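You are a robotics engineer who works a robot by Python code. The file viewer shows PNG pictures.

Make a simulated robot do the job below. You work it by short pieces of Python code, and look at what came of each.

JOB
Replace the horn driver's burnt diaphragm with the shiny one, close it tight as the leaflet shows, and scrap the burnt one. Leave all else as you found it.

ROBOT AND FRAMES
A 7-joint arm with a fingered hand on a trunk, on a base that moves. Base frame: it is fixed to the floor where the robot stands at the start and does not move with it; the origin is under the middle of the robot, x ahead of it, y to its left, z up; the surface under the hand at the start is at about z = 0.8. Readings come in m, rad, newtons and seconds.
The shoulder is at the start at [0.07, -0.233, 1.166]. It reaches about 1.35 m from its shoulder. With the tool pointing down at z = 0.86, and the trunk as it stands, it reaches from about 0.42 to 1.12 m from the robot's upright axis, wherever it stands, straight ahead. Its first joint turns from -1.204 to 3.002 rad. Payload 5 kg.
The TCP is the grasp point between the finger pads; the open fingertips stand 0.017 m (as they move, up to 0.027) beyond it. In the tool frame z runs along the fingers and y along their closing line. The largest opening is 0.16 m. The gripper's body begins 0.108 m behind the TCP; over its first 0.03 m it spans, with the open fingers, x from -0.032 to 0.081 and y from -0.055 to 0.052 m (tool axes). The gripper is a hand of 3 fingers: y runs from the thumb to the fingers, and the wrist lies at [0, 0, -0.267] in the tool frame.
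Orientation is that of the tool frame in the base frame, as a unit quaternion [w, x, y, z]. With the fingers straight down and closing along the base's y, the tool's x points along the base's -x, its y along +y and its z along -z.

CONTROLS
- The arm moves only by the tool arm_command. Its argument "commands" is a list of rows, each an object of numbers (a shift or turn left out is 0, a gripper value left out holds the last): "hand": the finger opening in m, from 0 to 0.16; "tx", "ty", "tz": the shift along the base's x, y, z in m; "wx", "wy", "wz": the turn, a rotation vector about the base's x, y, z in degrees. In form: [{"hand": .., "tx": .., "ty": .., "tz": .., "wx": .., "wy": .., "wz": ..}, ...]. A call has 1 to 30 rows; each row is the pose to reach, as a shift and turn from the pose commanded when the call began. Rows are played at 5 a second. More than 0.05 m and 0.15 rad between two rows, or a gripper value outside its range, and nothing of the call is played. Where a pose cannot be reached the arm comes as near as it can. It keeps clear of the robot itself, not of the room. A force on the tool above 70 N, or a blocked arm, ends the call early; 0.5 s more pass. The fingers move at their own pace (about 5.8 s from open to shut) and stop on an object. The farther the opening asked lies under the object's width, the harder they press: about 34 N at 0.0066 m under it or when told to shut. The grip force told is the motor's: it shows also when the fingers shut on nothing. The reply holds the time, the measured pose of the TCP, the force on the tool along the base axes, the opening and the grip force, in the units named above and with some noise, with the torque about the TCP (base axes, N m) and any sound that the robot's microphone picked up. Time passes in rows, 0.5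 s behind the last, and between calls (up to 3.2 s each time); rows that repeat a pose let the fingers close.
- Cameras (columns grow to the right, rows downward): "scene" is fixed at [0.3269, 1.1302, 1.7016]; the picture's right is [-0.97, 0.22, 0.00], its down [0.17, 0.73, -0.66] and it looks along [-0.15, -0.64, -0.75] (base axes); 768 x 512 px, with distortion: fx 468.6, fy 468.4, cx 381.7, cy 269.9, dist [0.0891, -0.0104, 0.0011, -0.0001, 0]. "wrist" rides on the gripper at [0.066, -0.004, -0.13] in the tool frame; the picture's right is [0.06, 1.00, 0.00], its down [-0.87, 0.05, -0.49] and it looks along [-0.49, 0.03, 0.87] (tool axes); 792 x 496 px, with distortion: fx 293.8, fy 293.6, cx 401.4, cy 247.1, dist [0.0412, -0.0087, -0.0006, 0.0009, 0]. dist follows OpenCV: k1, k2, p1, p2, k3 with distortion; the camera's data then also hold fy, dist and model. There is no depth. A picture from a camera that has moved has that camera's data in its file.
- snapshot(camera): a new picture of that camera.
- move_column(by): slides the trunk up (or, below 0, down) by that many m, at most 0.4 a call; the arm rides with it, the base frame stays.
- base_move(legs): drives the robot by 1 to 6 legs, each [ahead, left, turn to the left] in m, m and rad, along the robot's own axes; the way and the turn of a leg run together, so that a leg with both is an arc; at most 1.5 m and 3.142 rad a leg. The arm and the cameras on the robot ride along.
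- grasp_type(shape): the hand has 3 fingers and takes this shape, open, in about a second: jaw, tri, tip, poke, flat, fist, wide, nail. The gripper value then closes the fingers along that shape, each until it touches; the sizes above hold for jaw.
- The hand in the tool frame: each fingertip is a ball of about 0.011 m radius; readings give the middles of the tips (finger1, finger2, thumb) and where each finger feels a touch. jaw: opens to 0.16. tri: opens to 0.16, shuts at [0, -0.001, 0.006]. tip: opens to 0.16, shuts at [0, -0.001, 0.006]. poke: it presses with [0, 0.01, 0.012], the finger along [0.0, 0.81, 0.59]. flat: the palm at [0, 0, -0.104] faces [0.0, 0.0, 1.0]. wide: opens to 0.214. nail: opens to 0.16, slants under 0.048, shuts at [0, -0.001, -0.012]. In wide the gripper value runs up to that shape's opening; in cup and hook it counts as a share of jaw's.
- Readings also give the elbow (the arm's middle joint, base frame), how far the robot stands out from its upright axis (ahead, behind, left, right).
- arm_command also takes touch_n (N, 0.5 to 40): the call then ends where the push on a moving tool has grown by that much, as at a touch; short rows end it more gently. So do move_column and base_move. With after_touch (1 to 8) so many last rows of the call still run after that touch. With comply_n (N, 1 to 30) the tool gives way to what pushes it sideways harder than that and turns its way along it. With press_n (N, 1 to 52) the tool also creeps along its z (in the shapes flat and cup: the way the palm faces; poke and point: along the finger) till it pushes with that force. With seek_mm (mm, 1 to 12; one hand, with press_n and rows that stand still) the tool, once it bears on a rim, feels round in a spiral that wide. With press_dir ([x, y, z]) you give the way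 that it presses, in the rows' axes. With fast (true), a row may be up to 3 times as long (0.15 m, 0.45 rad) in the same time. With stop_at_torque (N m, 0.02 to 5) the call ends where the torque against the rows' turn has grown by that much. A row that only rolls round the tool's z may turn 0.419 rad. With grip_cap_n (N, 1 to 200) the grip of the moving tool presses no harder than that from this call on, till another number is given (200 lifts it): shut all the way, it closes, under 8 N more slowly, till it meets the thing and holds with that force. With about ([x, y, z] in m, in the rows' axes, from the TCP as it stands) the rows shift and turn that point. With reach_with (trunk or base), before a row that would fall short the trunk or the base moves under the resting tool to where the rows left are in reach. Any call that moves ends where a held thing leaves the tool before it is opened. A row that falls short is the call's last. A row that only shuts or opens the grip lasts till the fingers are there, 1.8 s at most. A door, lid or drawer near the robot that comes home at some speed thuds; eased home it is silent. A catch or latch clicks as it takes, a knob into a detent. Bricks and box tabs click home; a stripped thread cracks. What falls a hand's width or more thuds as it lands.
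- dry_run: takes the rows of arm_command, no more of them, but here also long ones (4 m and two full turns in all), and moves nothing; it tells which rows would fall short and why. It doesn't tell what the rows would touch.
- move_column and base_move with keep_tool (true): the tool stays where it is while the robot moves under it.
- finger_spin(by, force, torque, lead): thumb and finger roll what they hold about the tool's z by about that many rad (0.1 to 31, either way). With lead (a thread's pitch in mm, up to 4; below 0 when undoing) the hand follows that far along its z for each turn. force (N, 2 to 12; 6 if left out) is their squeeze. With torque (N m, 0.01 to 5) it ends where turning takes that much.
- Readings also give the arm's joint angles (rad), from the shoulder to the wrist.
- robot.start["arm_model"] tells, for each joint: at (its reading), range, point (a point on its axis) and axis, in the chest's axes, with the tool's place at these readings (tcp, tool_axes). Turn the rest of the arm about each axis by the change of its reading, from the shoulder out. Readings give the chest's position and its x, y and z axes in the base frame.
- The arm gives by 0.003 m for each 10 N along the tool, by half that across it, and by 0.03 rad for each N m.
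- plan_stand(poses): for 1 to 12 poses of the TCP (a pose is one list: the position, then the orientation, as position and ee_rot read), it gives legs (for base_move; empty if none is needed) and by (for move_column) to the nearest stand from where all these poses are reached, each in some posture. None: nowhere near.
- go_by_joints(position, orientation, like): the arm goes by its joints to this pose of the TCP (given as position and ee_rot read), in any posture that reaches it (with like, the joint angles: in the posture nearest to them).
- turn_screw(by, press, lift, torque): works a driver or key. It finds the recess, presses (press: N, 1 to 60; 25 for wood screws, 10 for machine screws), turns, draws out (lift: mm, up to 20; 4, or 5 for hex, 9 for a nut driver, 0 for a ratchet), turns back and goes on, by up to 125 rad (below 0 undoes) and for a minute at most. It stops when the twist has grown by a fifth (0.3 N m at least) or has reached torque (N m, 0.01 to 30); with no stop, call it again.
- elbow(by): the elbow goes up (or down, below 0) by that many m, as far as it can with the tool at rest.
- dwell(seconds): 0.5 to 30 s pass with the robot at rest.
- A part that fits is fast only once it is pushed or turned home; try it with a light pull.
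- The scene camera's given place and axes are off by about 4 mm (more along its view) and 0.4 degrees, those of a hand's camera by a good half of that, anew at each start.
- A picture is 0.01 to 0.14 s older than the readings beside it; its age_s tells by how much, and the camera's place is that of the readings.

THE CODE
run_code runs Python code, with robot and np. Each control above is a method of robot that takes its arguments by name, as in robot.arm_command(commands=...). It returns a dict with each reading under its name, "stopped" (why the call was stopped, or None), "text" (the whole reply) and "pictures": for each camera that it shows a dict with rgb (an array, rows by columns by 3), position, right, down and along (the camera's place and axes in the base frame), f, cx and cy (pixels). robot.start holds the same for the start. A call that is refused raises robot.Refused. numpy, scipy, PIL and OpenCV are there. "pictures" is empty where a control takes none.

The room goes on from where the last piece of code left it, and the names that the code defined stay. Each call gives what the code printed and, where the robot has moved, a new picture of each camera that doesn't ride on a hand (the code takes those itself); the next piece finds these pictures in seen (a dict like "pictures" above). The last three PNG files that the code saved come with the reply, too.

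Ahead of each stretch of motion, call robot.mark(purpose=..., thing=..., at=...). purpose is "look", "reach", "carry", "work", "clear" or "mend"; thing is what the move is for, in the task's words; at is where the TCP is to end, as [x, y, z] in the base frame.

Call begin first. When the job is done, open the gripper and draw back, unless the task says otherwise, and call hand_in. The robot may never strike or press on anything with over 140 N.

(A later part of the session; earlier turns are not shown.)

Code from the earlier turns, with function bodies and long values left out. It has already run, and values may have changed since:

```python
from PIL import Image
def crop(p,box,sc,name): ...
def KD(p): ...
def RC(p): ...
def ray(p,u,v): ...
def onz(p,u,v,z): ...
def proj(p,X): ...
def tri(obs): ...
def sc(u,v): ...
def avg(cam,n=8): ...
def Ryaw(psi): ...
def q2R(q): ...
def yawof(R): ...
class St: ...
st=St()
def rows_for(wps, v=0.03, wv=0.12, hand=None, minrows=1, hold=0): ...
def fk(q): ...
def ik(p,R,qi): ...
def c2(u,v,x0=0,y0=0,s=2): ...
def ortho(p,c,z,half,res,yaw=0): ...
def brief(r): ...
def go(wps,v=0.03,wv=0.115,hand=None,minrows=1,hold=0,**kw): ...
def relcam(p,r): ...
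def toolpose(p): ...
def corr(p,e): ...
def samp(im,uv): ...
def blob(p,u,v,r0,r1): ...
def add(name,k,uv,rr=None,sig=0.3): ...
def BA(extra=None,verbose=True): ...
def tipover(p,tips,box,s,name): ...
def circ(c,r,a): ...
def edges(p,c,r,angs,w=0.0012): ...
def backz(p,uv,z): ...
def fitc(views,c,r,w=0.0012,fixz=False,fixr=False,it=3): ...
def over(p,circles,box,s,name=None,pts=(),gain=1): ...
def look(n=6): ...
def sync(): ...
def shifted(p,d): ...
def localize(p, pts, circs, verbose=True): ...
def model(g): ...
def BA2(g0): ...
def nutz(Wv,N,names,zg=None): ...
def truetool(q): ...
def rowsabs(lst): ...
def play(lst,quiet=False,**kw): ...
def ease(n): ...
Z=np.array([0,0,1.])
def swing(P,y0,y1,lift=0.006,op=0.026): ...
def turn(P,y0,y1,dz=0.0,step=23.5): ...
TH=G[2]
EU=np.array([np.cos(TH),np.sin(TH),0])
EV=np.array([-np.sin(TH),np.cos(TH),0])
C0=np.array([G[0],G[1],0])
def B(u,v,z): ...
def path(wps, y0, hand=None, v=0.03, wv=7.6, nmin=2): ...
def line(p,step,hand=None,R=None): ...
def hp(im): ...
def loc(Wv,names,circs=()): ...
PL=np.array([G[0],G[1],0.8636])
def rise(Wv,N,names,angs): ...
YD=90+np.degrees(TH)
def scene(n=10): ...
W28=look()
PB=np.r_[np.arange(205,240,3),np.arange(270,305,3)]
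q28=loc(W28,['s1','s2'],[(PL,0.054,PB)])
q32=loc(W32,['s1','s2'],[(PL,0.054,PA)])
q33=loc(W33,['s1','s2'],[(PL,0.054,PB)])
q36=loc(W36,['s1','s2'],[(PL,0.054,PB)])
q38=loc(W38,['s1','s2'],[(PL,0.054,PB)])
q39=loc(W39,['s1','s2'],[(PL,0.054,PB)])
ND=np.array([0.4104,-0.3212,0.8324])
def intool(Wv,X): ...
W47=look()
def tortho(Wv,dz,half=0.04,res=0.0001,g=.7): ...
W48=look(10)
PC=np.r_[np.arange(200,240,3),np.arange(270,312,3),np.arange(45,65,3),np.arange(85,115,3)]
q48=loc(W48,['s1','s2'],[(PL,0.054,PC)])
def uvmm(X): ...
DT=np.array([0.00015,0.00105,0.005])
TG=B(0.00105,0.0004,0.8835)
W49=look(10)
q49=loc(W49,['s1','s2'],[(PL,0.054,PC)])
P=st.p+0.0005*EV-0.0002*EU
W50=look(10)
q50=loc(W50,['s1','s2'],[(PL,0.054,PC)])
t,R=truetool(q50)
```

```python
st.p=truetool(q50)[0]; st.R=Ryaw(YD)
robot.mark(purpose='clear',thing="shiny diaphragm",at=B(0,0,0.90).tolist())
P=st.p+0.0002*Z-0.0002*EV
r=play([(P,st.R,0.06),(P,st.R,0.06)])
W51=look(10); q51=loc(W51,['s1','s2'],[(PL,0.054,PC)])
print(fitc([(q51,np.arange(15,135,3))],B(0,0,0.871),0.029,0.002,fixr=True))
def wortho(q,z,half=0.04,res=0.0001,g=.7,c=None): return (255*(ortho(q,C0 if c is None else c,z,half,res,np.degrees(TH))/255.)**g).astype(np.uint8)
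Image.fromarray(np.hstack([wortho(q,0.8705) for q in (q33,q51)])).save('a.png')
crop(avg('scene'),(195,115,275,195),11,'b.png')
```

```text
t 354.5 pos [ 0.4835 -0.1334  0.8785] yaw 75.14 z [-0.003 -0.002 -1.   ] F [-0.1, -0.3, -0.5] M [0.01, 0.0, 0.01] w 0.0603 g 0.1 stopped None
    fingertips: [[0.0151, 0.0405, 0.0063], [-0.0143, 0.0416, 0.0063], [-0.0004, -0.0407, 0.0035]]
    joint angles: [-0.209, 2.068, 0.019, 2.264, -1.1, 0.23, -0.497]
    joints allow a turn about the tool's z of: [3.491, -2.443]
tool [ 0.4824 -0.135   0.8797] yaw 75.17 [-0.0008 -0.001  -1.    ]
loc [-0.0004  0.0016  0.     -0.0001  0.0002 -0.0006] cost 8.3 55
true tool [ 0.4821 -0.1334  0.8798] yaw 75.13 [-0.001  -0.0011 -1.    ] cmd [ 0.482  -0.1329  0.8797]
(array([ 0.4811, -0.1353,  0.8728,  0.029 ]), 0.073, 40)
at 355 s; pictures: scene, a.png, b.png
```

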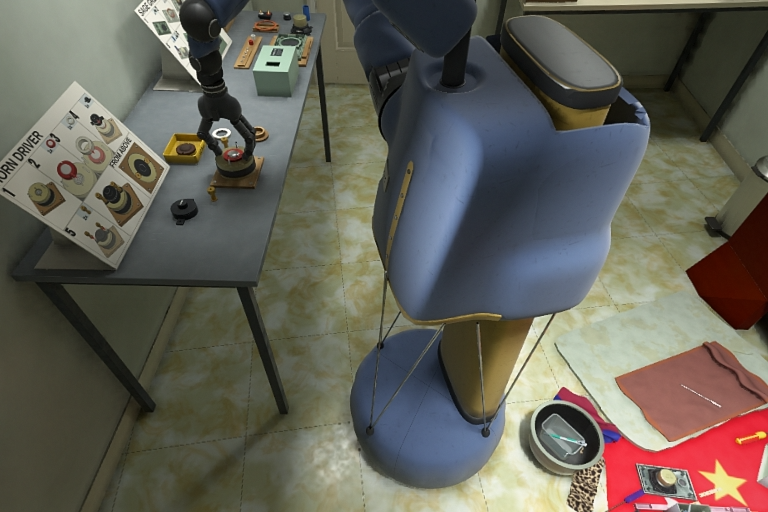

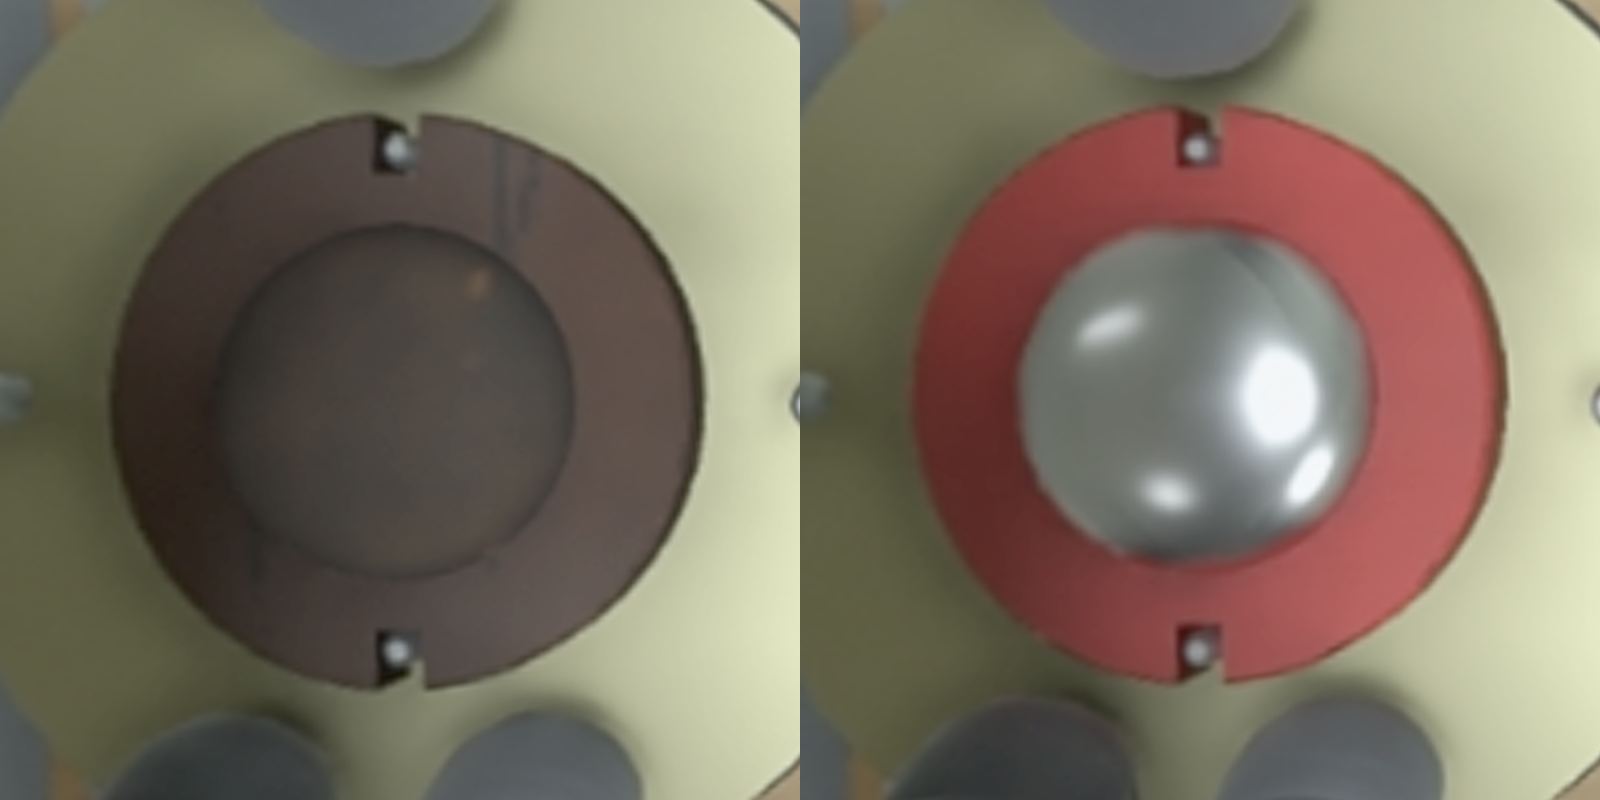

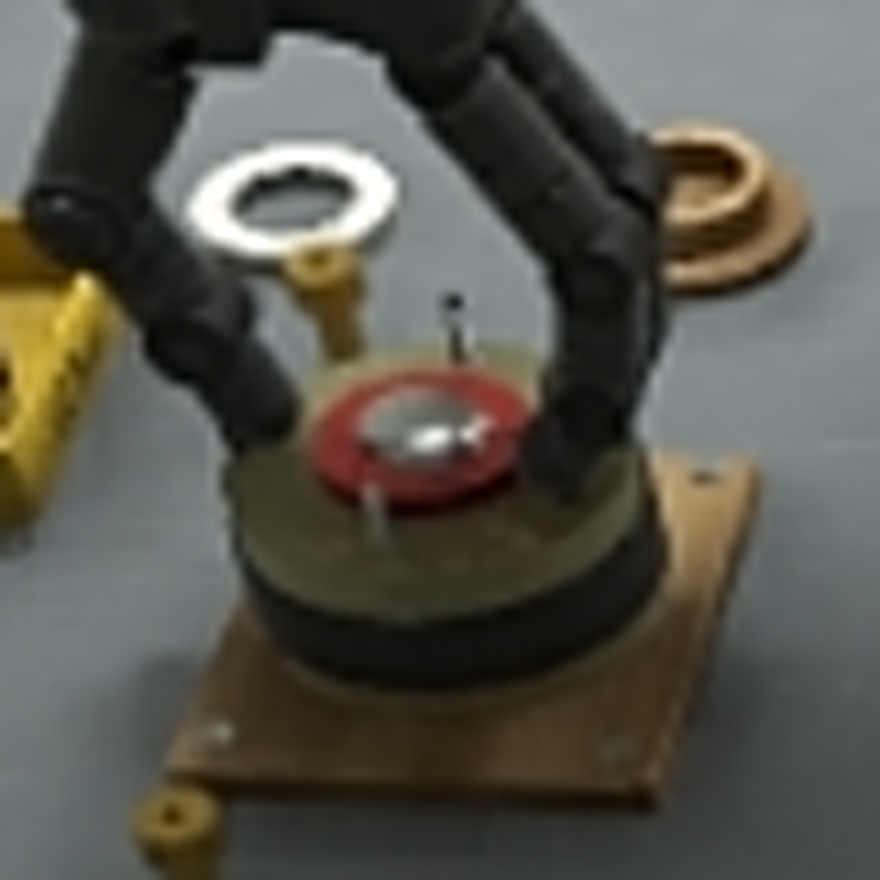

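```python
st.p=truetool(q51)[0]
RG_=np.array([0.5265,-0.3505,0.8195])
robot.mark(purpose='reach',thing="white ring",at=RG_.tolist())
r=play(path([(B(0.001,0,0.912),YD),(B(0.025,-0.05,0.928),YD),(B(0.085,-0.17,0.895),YD),(RG_+0.025*Z,YD)],YD,0.064,v=0.022))
W52=look(); crop(W52,(0,0,792,496),2,'a.png')
f=fitc([(W52,np.arange(-10,160,3))],[RG_[0],RG_[1],0.8125],0.029,0.003,fixr=True); print(f,intool(W52,f[0]))
f0=fitc([(W28,np.arange(25,125,3))],B(0,0,0.8805),0.029,0.002,fixr=True); print(intool(W28,f0[0]))
S2=scene(); over(S2,[(B(0,0,0.8705),0.029),(B(0,0,0.8645),0.029)],(212,138,258,178),22,'b.png');
```

```text
t 358.1 pos [ 0.5281 -0.3509  0.8416] yaw 75.14 z [-0.003  0.    -1.   ] F [-0.8, 0.1, 1.1] M [-0.01, -0.02, 0.03] w 0.0644 g 0.0 stopped None
    fingertips: [[0.0144, 0.0422, 0.0059], [-0.0157, 0.0426, 0.0065], [-0.0001, -0.0444, 0.0039]]
    joint angles: [-0.176, 1.993, -0.197, 1.829, -1.093, 0.297, -0.976]
    joints allow a turn about the tool's z of: [4.014, -2.269]
tool [ 0.5263 -0.3516  0.8429] yaw 75.06 [-0.0009 -0.0017 -1.    ]
(array([ 0.5258, -0.352 ,  0.812 ,  0.029 ]), 0.035, 57) [0.0004 0.0004 0.0309]
[-0.0009  0.0008  0.0031]
at 358 s; pictures: scene, a.png, b.png
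```

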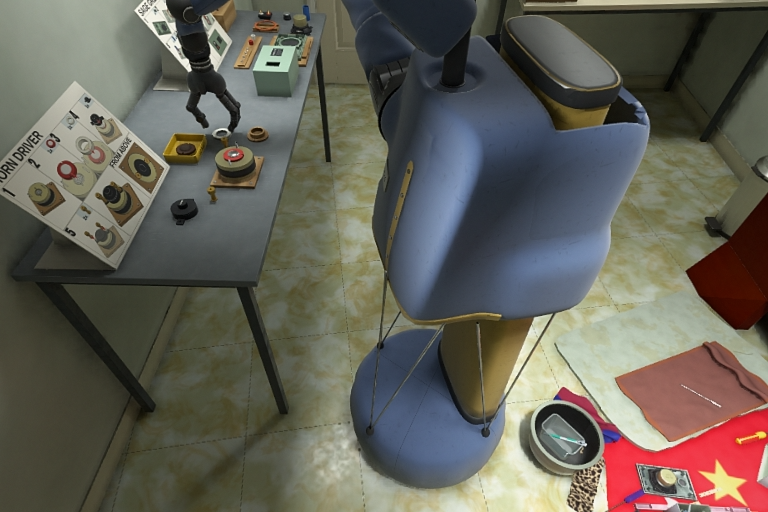

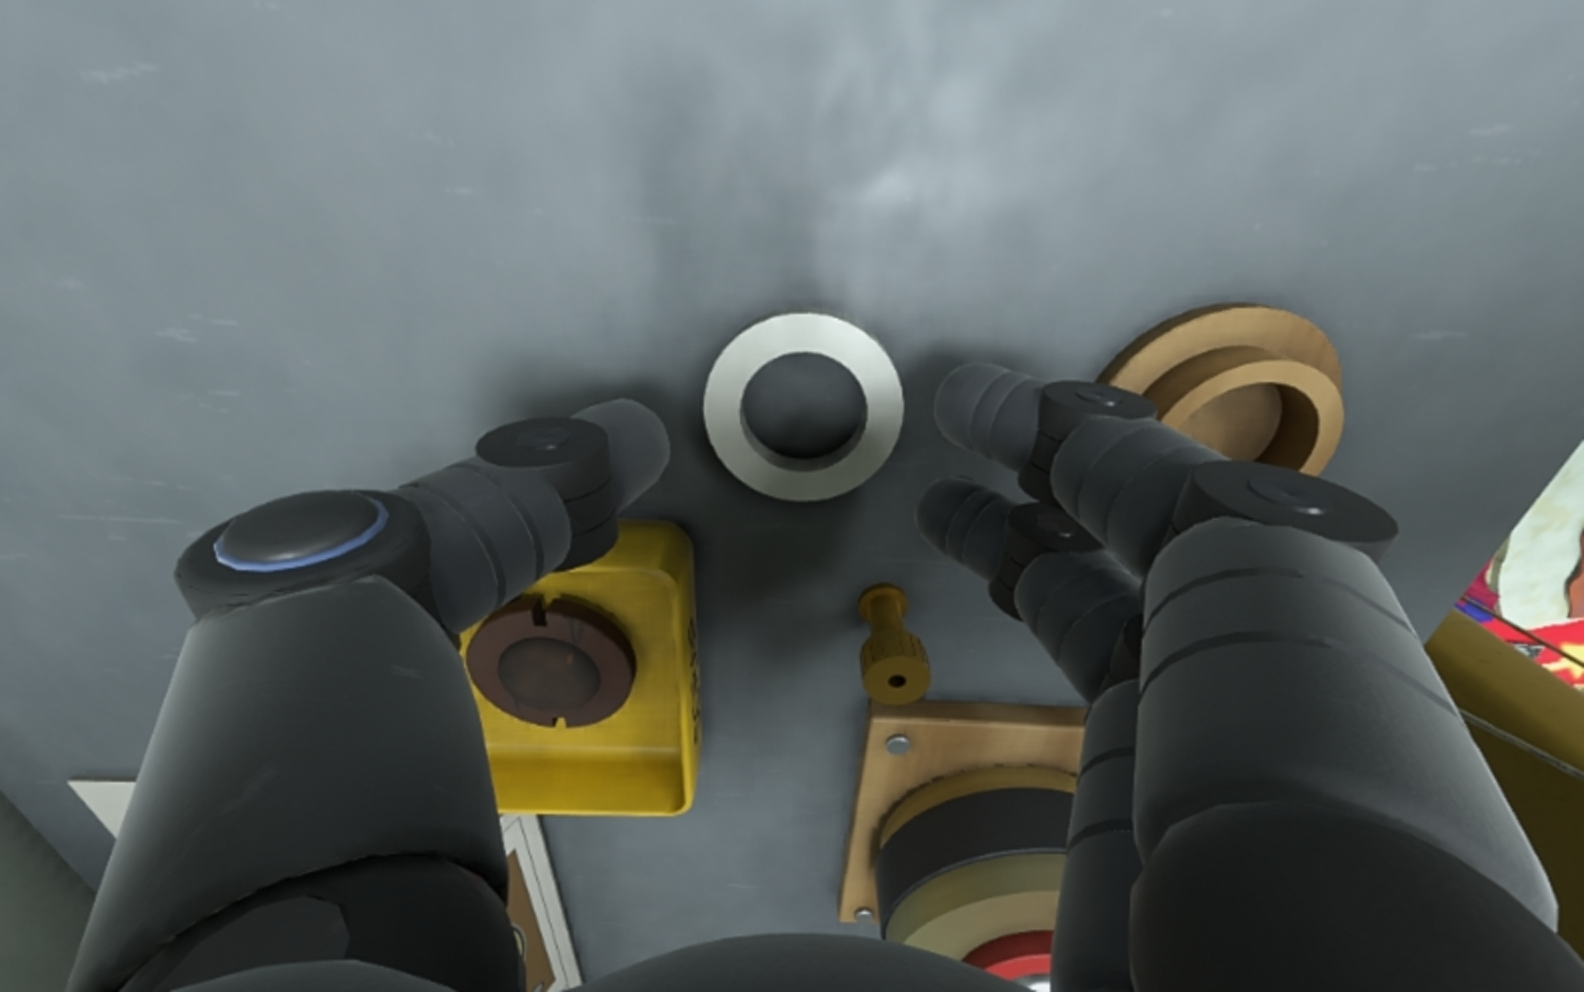

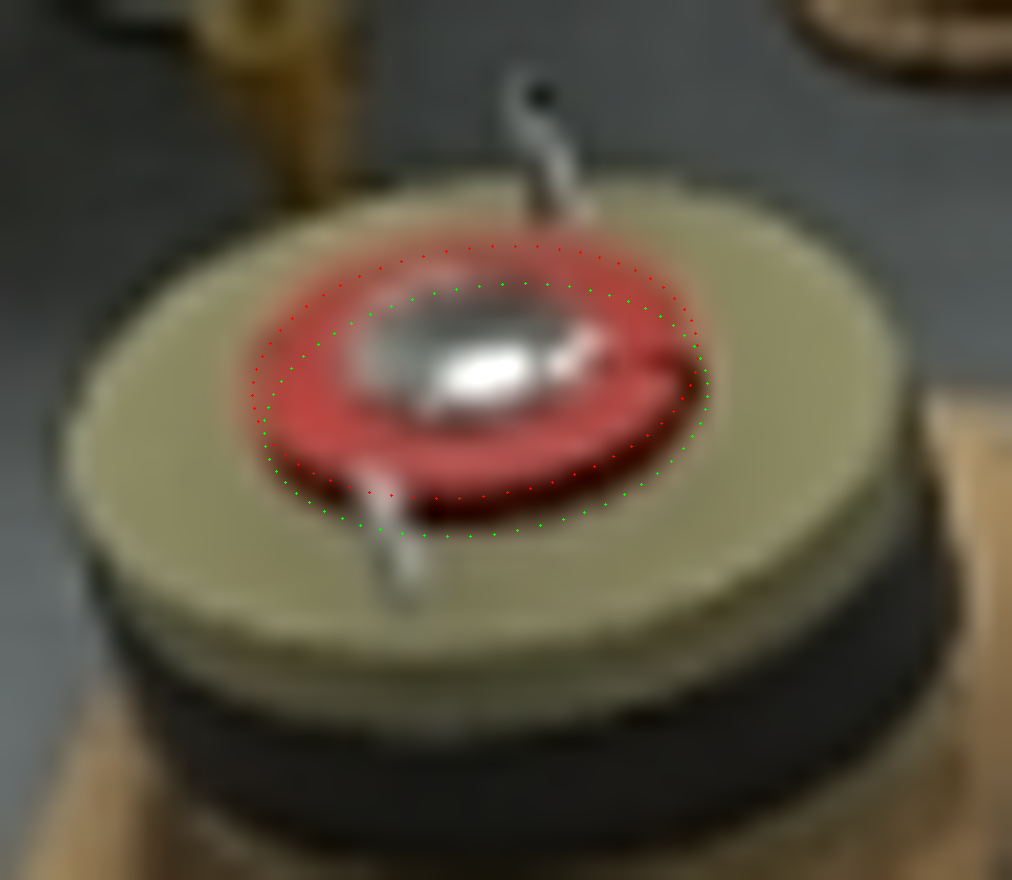

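```python
P=st.p+0.0004*EU-0.0006*EV
r=play(path([(P-0.021*Z,YD)],YD,0.06,v=0.011),quiet=True)
r=play(line(P-0.029*Z,0.001),touch_n=3)
st.p=np.array([P[0],P[1],0.8192]); st.R=Ryaw(YD); P=st.p.copy()
r=play([(P,st.R,0.03)]*3,grip_cap_n=8)
W53=look()
robot.mark(purpose='carry',thing="white ring",at=B(0,0,0.886).tolist())
r=play([(P+d*Z,st.R,None) for d in (0.001,0.003,0.006,0.010)])
W54=look()
Image.fromarray(np.hstack([tortho(Wv,0.0055) for Wv in (W53,W54)])).save('a.png')
for Wv in (W53,W54):
    t=toolpose(Wv)[0]; f=fitc([(Wv,np.r_[np.arange(20,125,3),np.arange(205,315,3)])],t-0.0055*Z-0.0008*EU,0.029,0.001,fixr=True); print(f,intool(Wv,f[0]))
```

```text
t 360.9 pos [ 0.529  -0.352   0.8184] yaw 75.14 z [-0.003  0.    -1.   ] F [0.1, 0.3, 0.7] M [0.01, -0.01, 0.0] w 0.0612 g 0.1 stopped stopped in row 7: the force on the tool changed by as much as was asked; the commanded pose now lies on the row's line, as far along as the tool got
    fingertips: [[0.0152, 0.0411, 0.0062], [-0.0144, 0.0408, 0.0061], [0.0001, -0.0425, 0.0037]]
    joint angles: [-0.218, 1.972, -0.185, 1.824, -1.073, 0.271, -0.974]
    joints allow a turn about the tool's z of: [4.014, -2.269]
    stopped in row 7: the force on the tool changed by as much as was asked; the commanded pose now lies on the row's line, as far along as the tool got
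t 362.1 pos [ 0.5291 -0.3522  0.8186] yaw 75.14 z [-0.    -0.003 -1.   ] F [-0.5, 0.0, 1.5] M [-0.02, -0.02, 0.0] w 0.0476 g 4.9 stopped None
    mean force: [0.06, -0.13, 1.55]
    fingertips: [[0.0148, 0.0335, 0.0074], [-0.0149, 0.0343, 0.0071], [0.0001, -0.0363, 0.005]]
    touch: [[0.0109, 0.027, 0.0103], [-0.0114, 0.0273, 0.0097], [0.0008, -0.0276, 0.0094]]
    joint angles: [-0.215, 1.972, -0.185, 1.824, -1.072, 0.269, -0.974]
    joints allow a turn about the tool's z of: [4.014, -2.269]
tool [ 0.5282 -0.3518  0.82  ] yaw 75.11 [-0.0007 -0.0007 -1.    ]
t 363.4 pos [ 0.5297 -0.3523  0.8289] yaw 75.14 z [-0.    -0.003 -1.   ] F [-0.5, 0.6, -0.2] M [-0.02, 0.01, 0.0] w 0.0354 g 1.4 stopped stopped in row 4: the held thing left the tool; the commanded pose is now the measured one
    fingertips: [[0.0151, 0.028, 0.0063], [-0.0153, 0.0277, 0.0059], [0.0005, -0.0291, 0.0038]]
    joint angles: [-0.201, 1.981, -0.19, 1.826, -1.08, 0.279, -0.976]
    joints allow a turn about the tool's z of: [4.014, -2.269]
    stopped in row 4: the held thing left the tool; the commanded pose is now the measured one
tool [ 0.5278 -0.3527  0.83  ] yaw 75.13 [-0.0014 -0.0017 -1.    ]
(array([ 0.528 , -0.3524,  0.8127,  0.029 ]), 0.039, 72) [0.0006 0.     0.0073]
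(array([ 0.5272, -0.3524,  0.8253,  0.029 ]), 0.291, 60) [-0.0001  0.0007  0.0047]
at 363 s; pictures: scene, a.png
```

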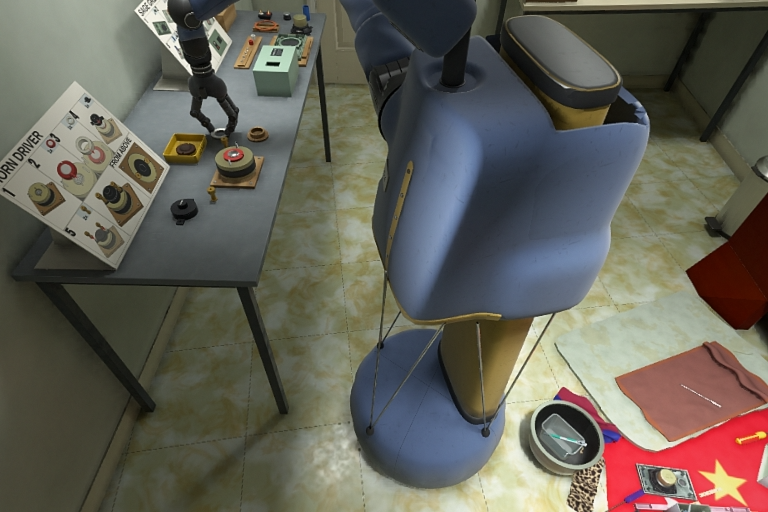

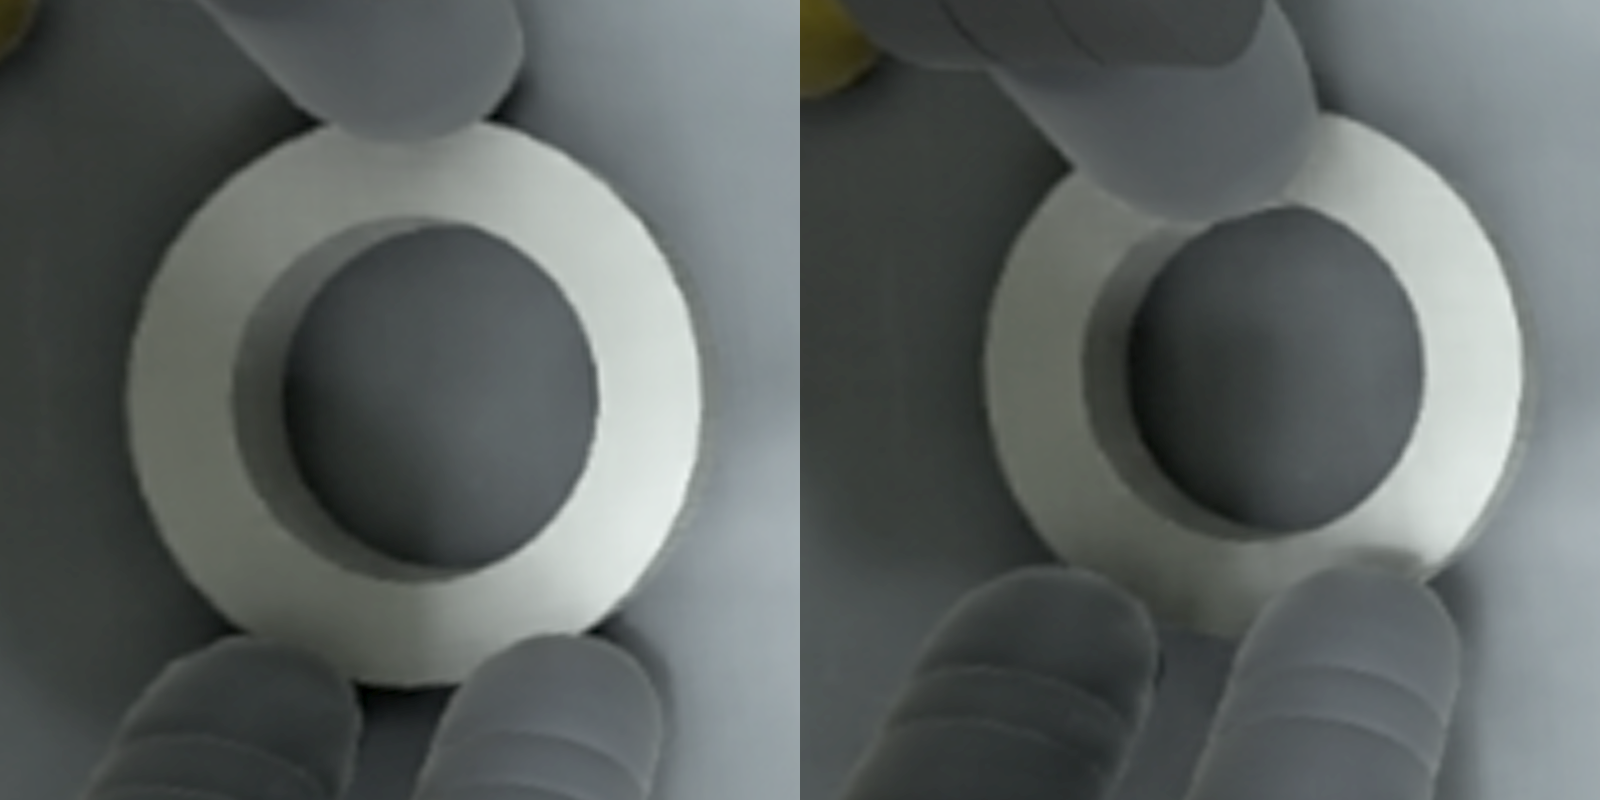

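```python
t=toolpose(W54)[0]; f=fitc([(W54,np.r_[np.arange(40,110,3),np.arange(225,300,3)])],np.array([t[0],t[1],t[2]-0.017])+0.003*EU,0.029,0.002,fixr=True); print(f,intool(W54,f[0]))
st.p=np.array([P[0],P[1],0.8292]); st.R=Ryaw(YD)
RC_=st.p+(f[0][:3]-t); print(RC_)
Q=np.array([RC_[0],RC_[1],0])+0.0005*EU
robot.mark(purpose='mend',thing="white ring",at=(Q+0.802*Z).tolist())
r=play(line(Q+0.857*Z,0.012,0.06),quiet=True)
r=robot.grasp_type(shape='nail')
r=play([(st.p,st.R,0.058)]+line(Q+0.828*Z,0.0028,0.058))
W55=look(); crop(W55,(0,0,792,496),2,'a.png')
t=toolpose(W55)[0]; f=fitc([(W55,np.r_[np.arange(10,130,3),np.arange(205,315,3)])],t-0.0155*Z,0.029,0.002,fixr=True); print(f,intool(W55,f[0]))
```

```text
(array([ 0.5305, -0.354 ,  0.8133,  0.029 ]), 0.034, 49) [ 0.0005 -0.003   0.0166]
[ 0.5295 -0.3524  0.8126]
t 369.9 pos [ 0.5309 -0.3552  0.8271] yaw 75.14 z [-0.003 -0.002 -1.   ] F [-0.1, -1.2, -0.6] M [0.02, -0.01, -0.02] w 0.0588 g 0.1 stopped None
    fingertips: [[0.0148, 0.0388, -0.0039], [-0.0148, 0.0403, -0.0035], [0.0004, -0.0402, -0.006]]
    joint angles: [-0.216, 1.981, -0.178, 1.815, -1.079, 0.283, -0.979]
    joints allow a turn about the tool's z of: [4.014, -2.269]
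tool [ 0.5316 -0.3531  0.8272] yaw 75.17 [-0.0011 -0.0015 -1.    ]
(array([ 0.5313, -0.3525,  0.8121,  0.029 ]), 0.035, 77) [-0.0005  0.0004  0.0151]
at 370 s; pictures: scene, a.png
```

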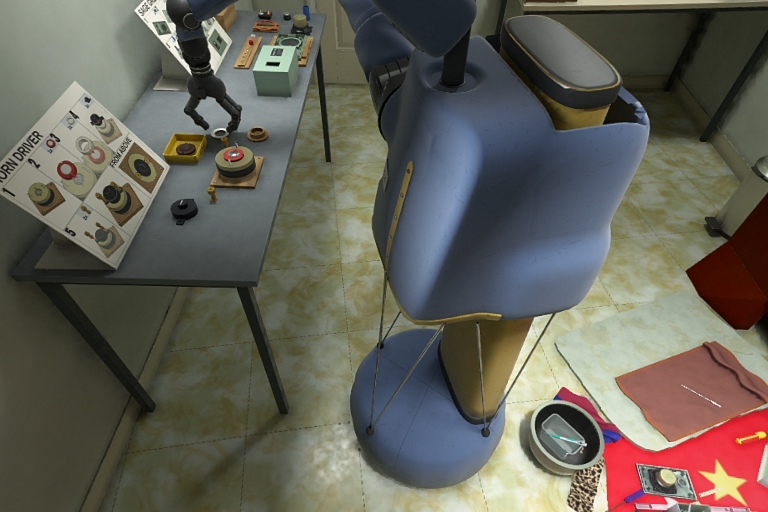

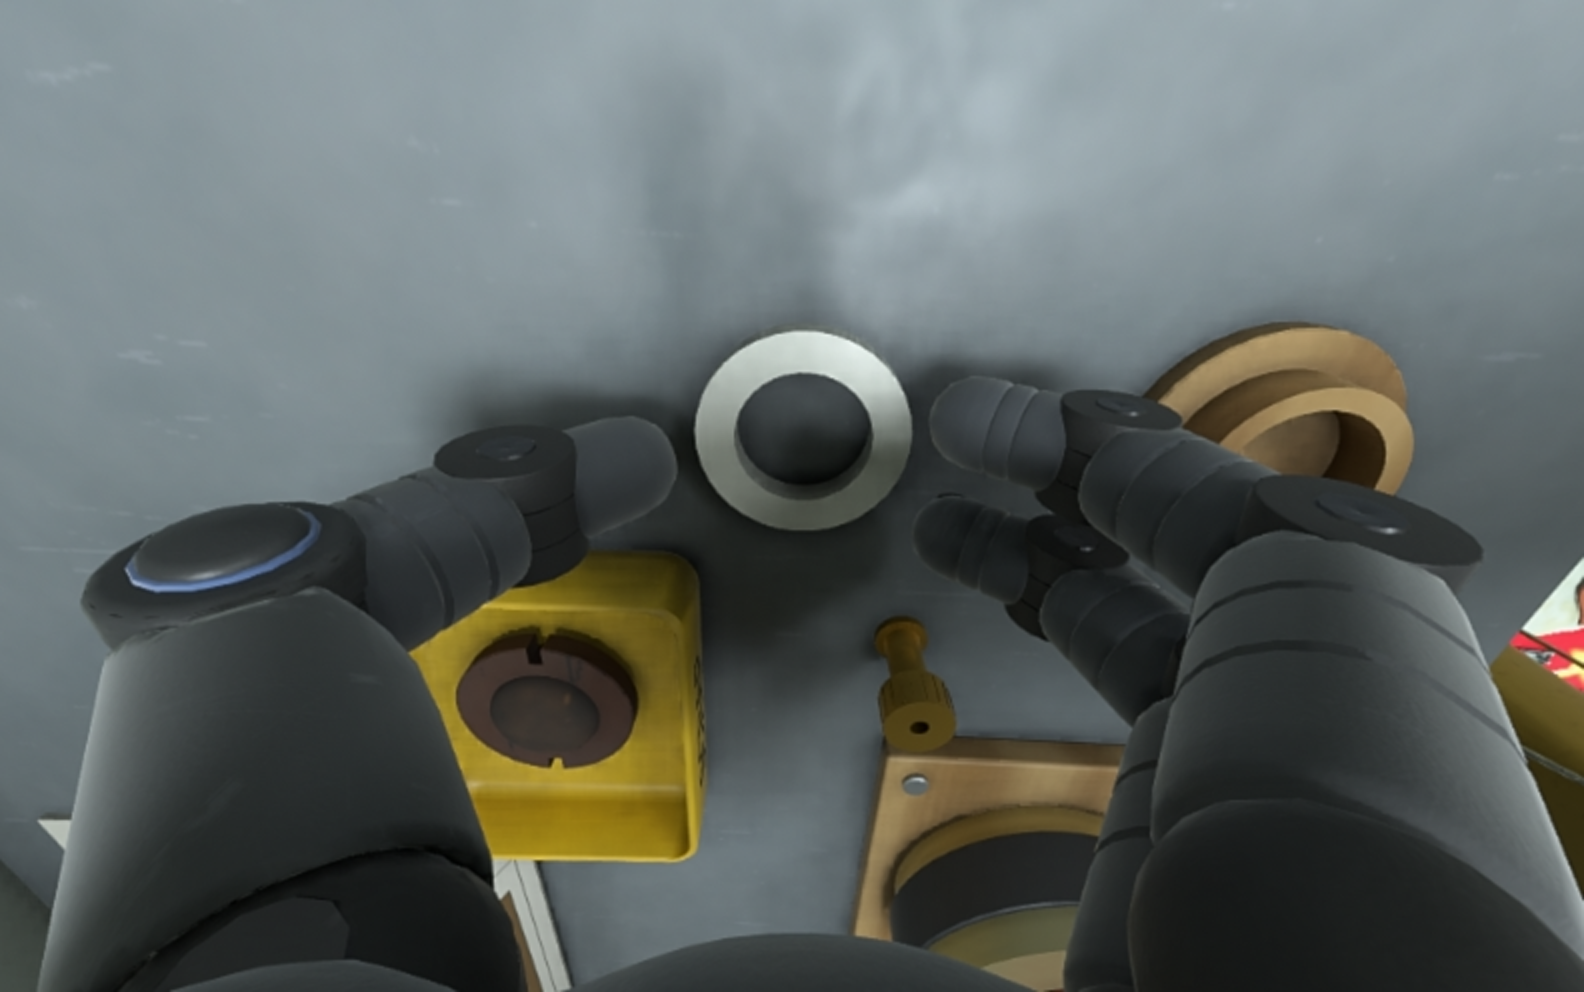

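```python
Q=Q+0.0003*EV
r=play(line(Q+0.811*Z,0.005,0.0545),quiet=True)
r=play(line(Q+0.799*Z,0.001),touch_n=4)
zt=r['position'][2]; st.p=Q+0.8055*Z; st.R=Ryaw(YD); P=st.p.copy()
r=play([(P-0.002*Z,st.R,0.05),(P-0.004*Z,st.R,0.047),(P-0.006*Z,st.R,0.03)]+[(P-0.007*Z,st.R,0.03)]*3,grip_cap_n=10)
W56=look()
Image.fromarray(tortho(W56,-0.0115)).save('a.png')
t=toolpose(W56)[0]; f=fitc([(W56,np.r_[np.arange(20,125,3),np.arange(205,315,3)])],t+0.0115*Z,0.029,0.0015,fixr=True); print(f,intool(W56,f[0]))
```

```text
t 373.2 pos [ 0.5319 -0.353   0.8048] yaw 75.14 z [-0.002 -0.001 -1.   ] F [1.2, -0.7, 0.5] M [-0.02, -0.03, 0.0] w 0.0547 g 0.0 stopped stopped in row 9: the force on the tool changed by as much as was asked; the commanded pose now lies on the row's line, as far along as the tool got
    fingertips: [[0.0145, 0.0383, -0.007], [-0.0141, 0.0371, -0.0069], [-0.0003, -0.0392, -0.0084]]
    touch: [-, -, [-0.0027, -0.036, 0.0056]]
    joint angles: [-0.253, 1.962, -0.166, 1.812, -1.058, 0.257, -0.976]
    joints allow a turn about the tool's z of: [4.014, -2.443]
    stopped in row 9: the force on the tool changed by as much as was asked; the commanded pose now lies on the row's line, as far along as the tool got
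t 374.8 pos [ 0.5327 -0.3538  0.8007] yaw 75.21 z [ 0.001 -0.004 -1.   ] F [1.0, 1.4, 8.0] M [0.02, -0.03, -0.05] w 0.0502 g 10.3 stopped None
    mean force: [0.86, 1.14, 8.97]
    fingertips: [[0.0153, 0.0349, -0.0096], [-0.0162, 0.0351, -0.0102], [0.001, -0.0356, -0.0118]]
    touch: [[0.012, 0.0276, -0.0066], [-0.014, 0.028, -0.0059], [-0.0006, -0.029, -0.0042]]
    joint angles: [-0.262, 1.958, -0.164, 1.808, -1.054, 0.253, -0.977]
    joints allow a turn about the tool's z of: [4.014, -2.443]
tool [ 0.5312 -0.3541  0.8027] yaw 75.18 [ 0.0001 -0.002  -1.    ]
(array([ 0.5308, -0.3547,  0.8138,  0.029 ]), 0.066, 72) [ 0.0006  0.0002 -0.0111]
at 375 s; pictures: scene, a.png
```

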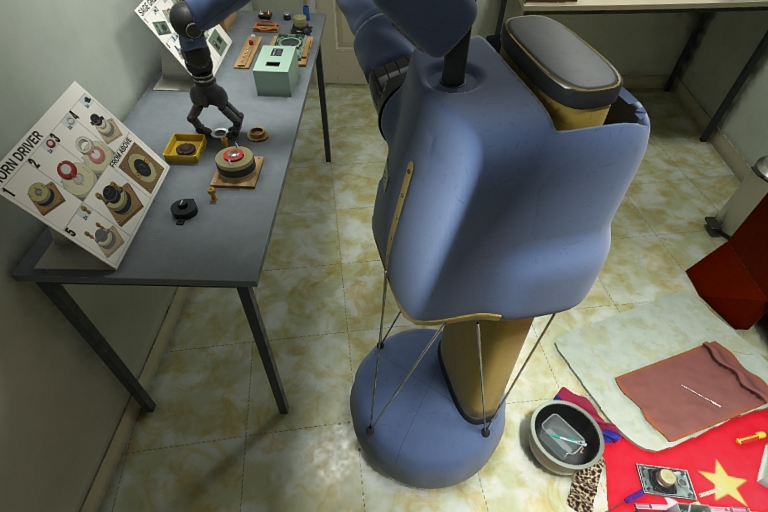

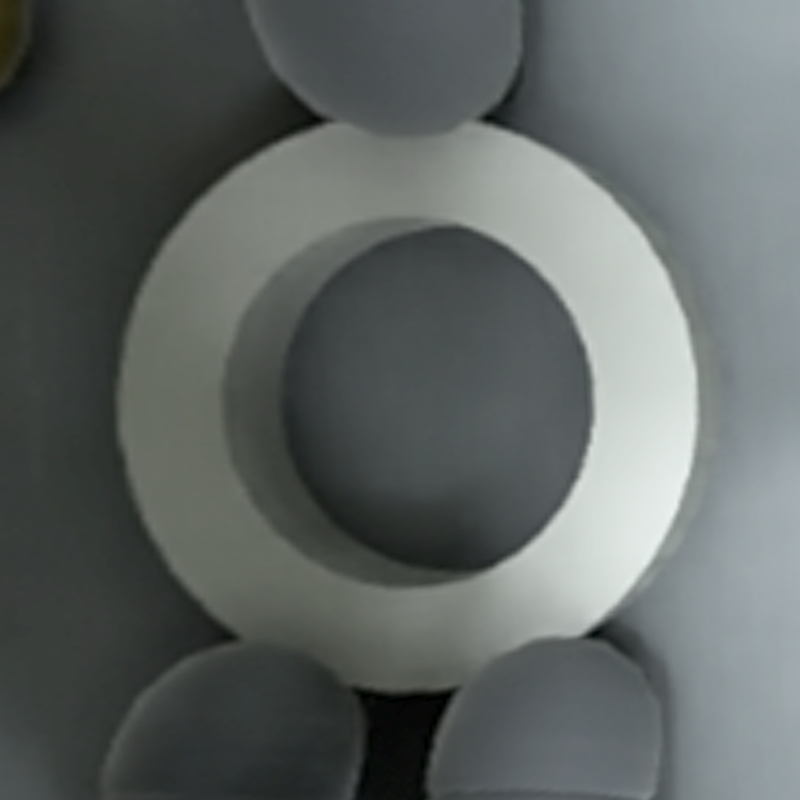

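```python
robot.mark(purpose='carry',thing="white ring",at=B(0,0,0.8685).tolist())
P=st.p.copy()
r=play([(P+d*Z,st.R,None) for d in (0.001,0.002,0.004,0.007,0.012,0.018,0.024)])
W57=look()
Image.fromarray(np.hstack([tortho(Wv,-0.0111) for Wv in (W56,W57)])).save('a.png')
t=toolpose(W57)[0]; f=fitc([(W57,np.r_[np.arange(20,125,3),np.arange(205,315,3)])],t+0.0111*Z,0.029,0.0015,fixr=True); print(f,intool(W57,f[0]))
```

```text
t 376.7 pos [ 0.5323 -0.3532  0.8228] yaw 75.05 z [ 0.002 -0.006 -1.   ] F [0.1, -0.6, -0.8] M [-0.02, -0.02, 0.03] w 0.0502 g 10.0 stopped None
    fingertips: [[0.0153, 0.0349, -0.0096], [-0.0162, 0.0351, -0.0102], [0.0001, -0.0353, -0.0113]]
    touch: [[0.0109, 0.0285, -0.0067], [-0.0125, 0.0285, -0.0065], [0.0012, -0.0271, -0.0077]]
    joint angles: [-0.225, 1.977, -0.176, 1.815, -1.073, 0.276, -0.977]
    joints allow a turn about the tool's z of: [4.014, -2.269]
tool [ 0.5306 -0.3515  0.8227] yaw 75.14 [-0.0004 -0.0007 -1.    ]
(array([ 0.5298, -0.3515,  0.8324,  0.029 ]), 0.136, 72) [ 0.0003  0.0007 -0.0097]
at 377 s; pictures: scene, a.png
```

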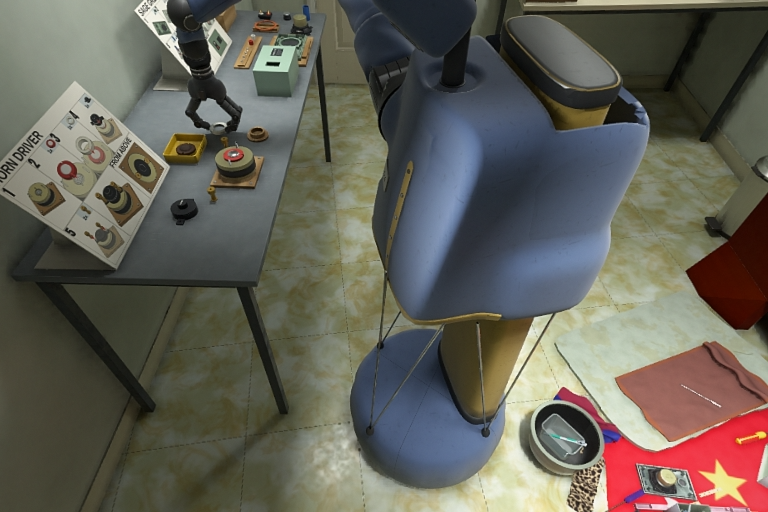

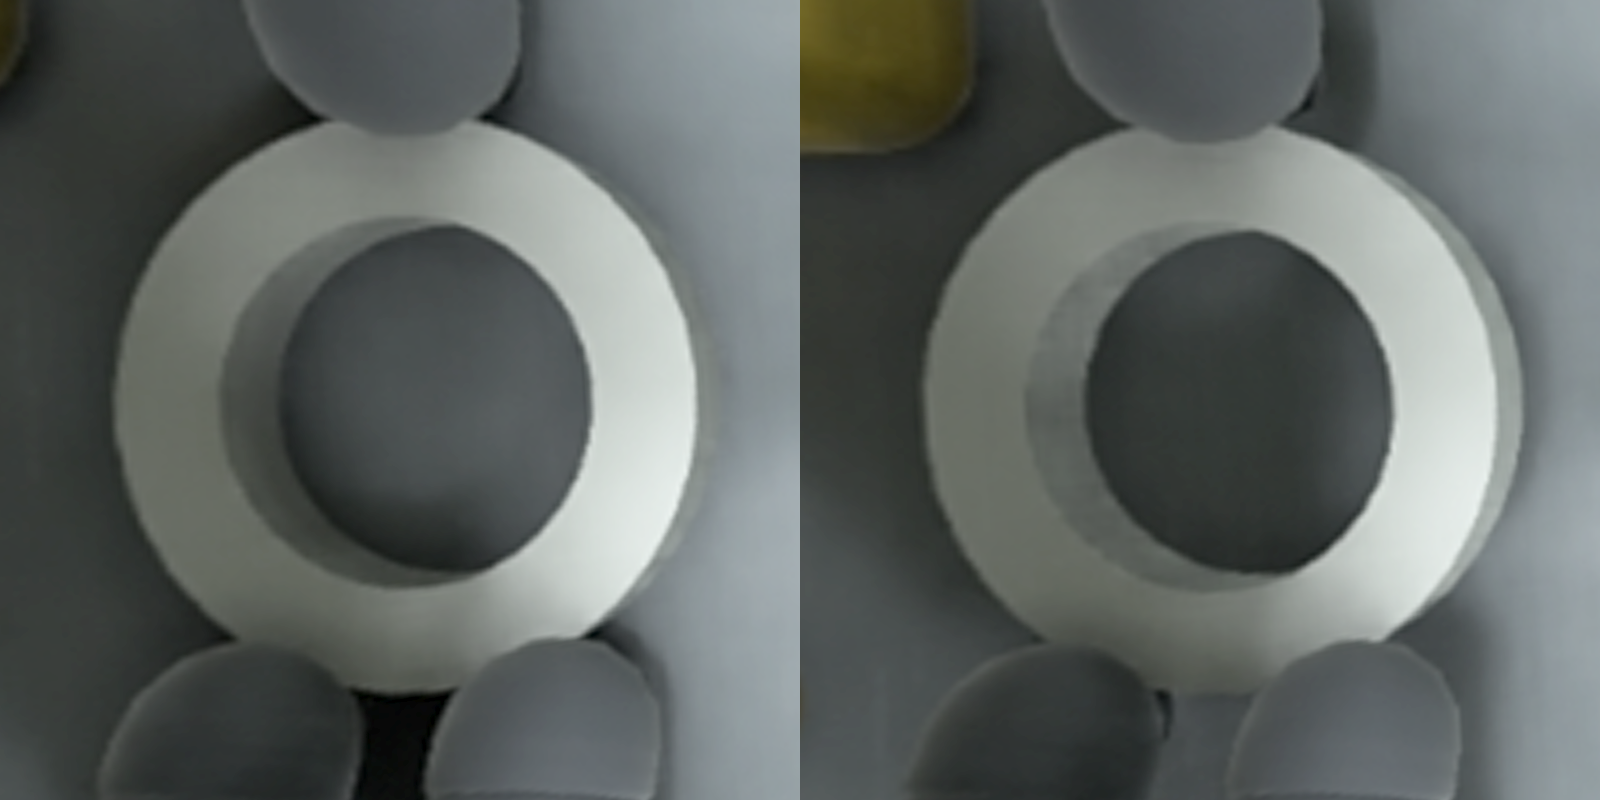

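```python
r=play(path([(B(0.095,-0.185,0.875),YD),(B(0.04,-0.08,0.908),YD),(B(0.003,-0.004,0.902),YD),(B(0.001,0.0006,0.883),YD)],YD,v=0.02))
W58=look(10); q58=loc(W58,['s1','s2'],[(PL,0.054,PB)])
t=truetool(q58)[0]; f=fitc([(q58,np.r_[np.arange(20,125,3)])],t+0.0105*Z,0.029,0.0015,fixr=True,fixz=True); print(f,uvmm(f[0]))
Image.fromarray(np.hstack([tortho(Wv,-0.0105) for Wv in (W57,W58)])).save('a.png')
```

```text
t 380.4 pos [ 0.4837 -0.1344  0.8825] yaw 75.05 z [-0.    -0.003 -1.   ] F [-0.4, 0.0, -1.2] M [0.0, 0.01, 0.04] w 0.0502 g 10.7 stopped None
    fingertips: [[0.0153, 0.0349, -0.0096], [-0.0162, 0.0351, -0.0102], [0.0001, -0.0353, -0.0113]]
    touch: [[0.0113, 0.0278, -0.007], [-0.0126, 0.026, -0.0077], [0.0009, -0.0272, -0.008]]
    joint angles: [-0.202, 2.061, 0.028, 2.264, -1.115, 0.236, -0.497]
    joints allow a turn about the tool's z of: [3.491, -2.443]
tool [ 0.4831 -0.1335  0.8827] yaw 75.06 [-0.0022  0.0004 -1.    ]
loc [-0.0008  0.0002  0.0015 -0.0012 -0.0004  0.0007] cost 3.1 34
true tool [ 0.4822 -0.1335  0.8841] yaw 75.10 [-0.0019 -0.0008 -1.    ] cmd [ 0.4821 -0.1331  0.883 ]
(array([ 0.4818, -0.1341,  0.8946,  0.029 ]), 0.036, 35) [ 0.92 -0.4 ]
at 380 s; pictures: scene, a.png
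```

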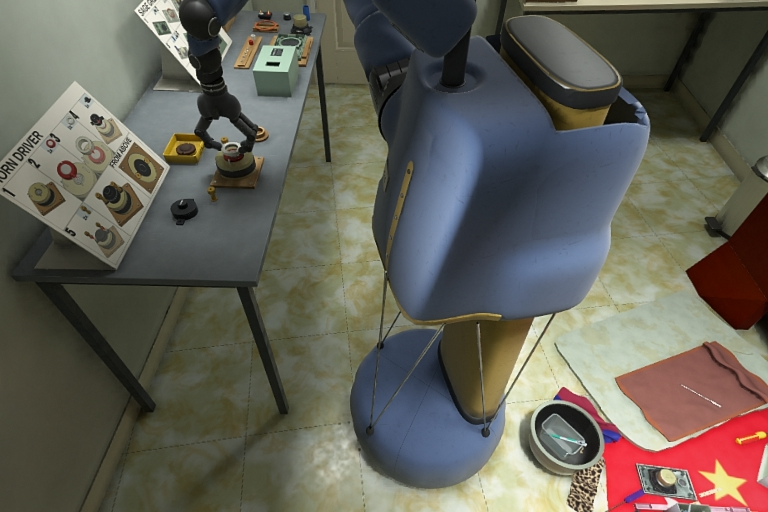

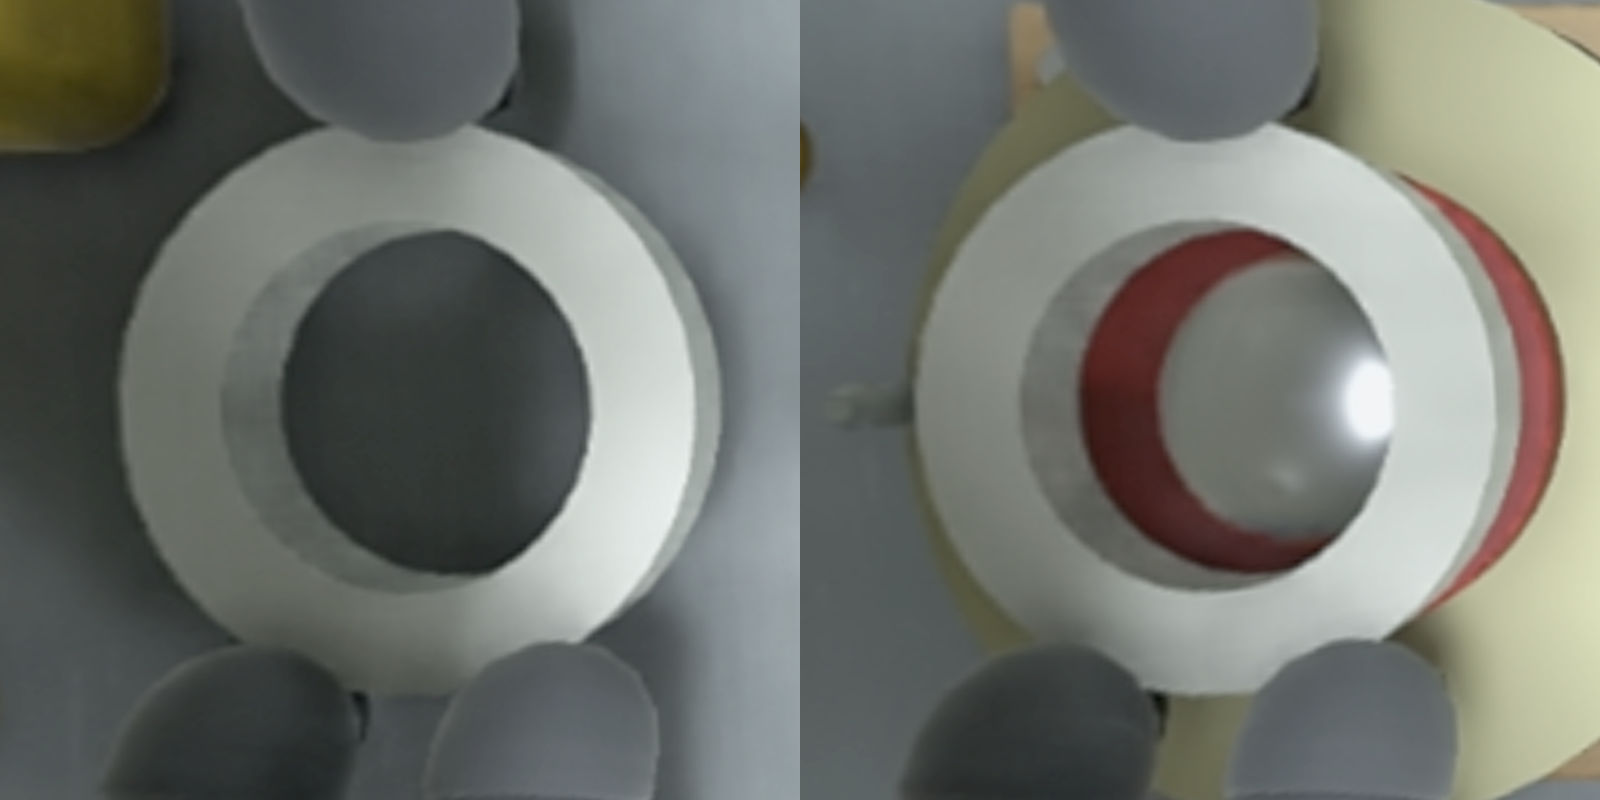

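```python
st.p=truetool(q58)[0]; P=st.p-0.0005*EU+0.0004*EV
r=play([(np.array([P[0],P[1],z]),st.R,None) for z in (0.882,0.879,0.876,0.874,0.8728,0.8718,0.871,0.8702,0.8694,0.8686,0.8678,0.867)],touch_n=2.5)
W59=look(10); q59=loc(W59,['s1','s2'],[(PL,0.054,PB)])
t=truetool(q59)[0]; f=fitc([(q59,np.r_[np.arange(20,125,3)])],t+0.0105*Z,0.029,0.0015,fixr=True); print(f,uvmm(f[0]))
Image.fromarray(np.hstack([wortho(q,0.880) for q in (q28,q59)])).save('a.png')
crop(avg('scene'),(195,115,275,195),11,'b.png')
```

```text
t 383.1 pos [ 0.4837 -0.1343  0.8686] yaw 75.05 z [ 0.001 -0.004 -1.   ] F [0.9, -0.2, 1.6] M [-0.02, 0.08, 0.02] w 0.0498 g 9.8 stopped stopped in row 11: the force on the tool changed by as much as was asked; the commanded pose now lies on the row's line, as far along as the tool got
    fingertips: [[0.0153, 0.0349, -0.0096], [-0.0162, 0.0351, -0.0102], [-0.0001, -0.0366, -0.0117]]
    touch: [[0.0109, 0.027, -0.0063], [-0.0135, 0.0273, -0.0073], [0.0009, -0.028, -0.0078]]
    joint angles: [-0.232, 2.054, 0.03, 2.262, -1.101, 0.213, -0.497]
    joints allow a turn about the tool's z of: [3.491, -2.443]
    stopped in row 11: the force on the tool changed by as much as was asked; the commanded pose now lies on the row's line, as far along as the tool got
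tool [ 0.4823 -0.1333  0.8701] yaw 75.05 [-0.0016  0.0004 -1.    ]
loc [ 0.      0.0006  0.0003 -0.0006  0.0001  0.0012] cost 1.4 34
true tool [ 0.4822 -0.1329  0.8703] yaw 75.11 [-0.0017 -0.0002 -1.    ] cmd [ 0.4837 -0.1343  0.8686]
(array([ 0.4818, -0.1331,  0.8806,  0.029 ]), 0.034, 35) [0.66 0.57]
at 383 s; pictures: scene, a.png, b.png
```

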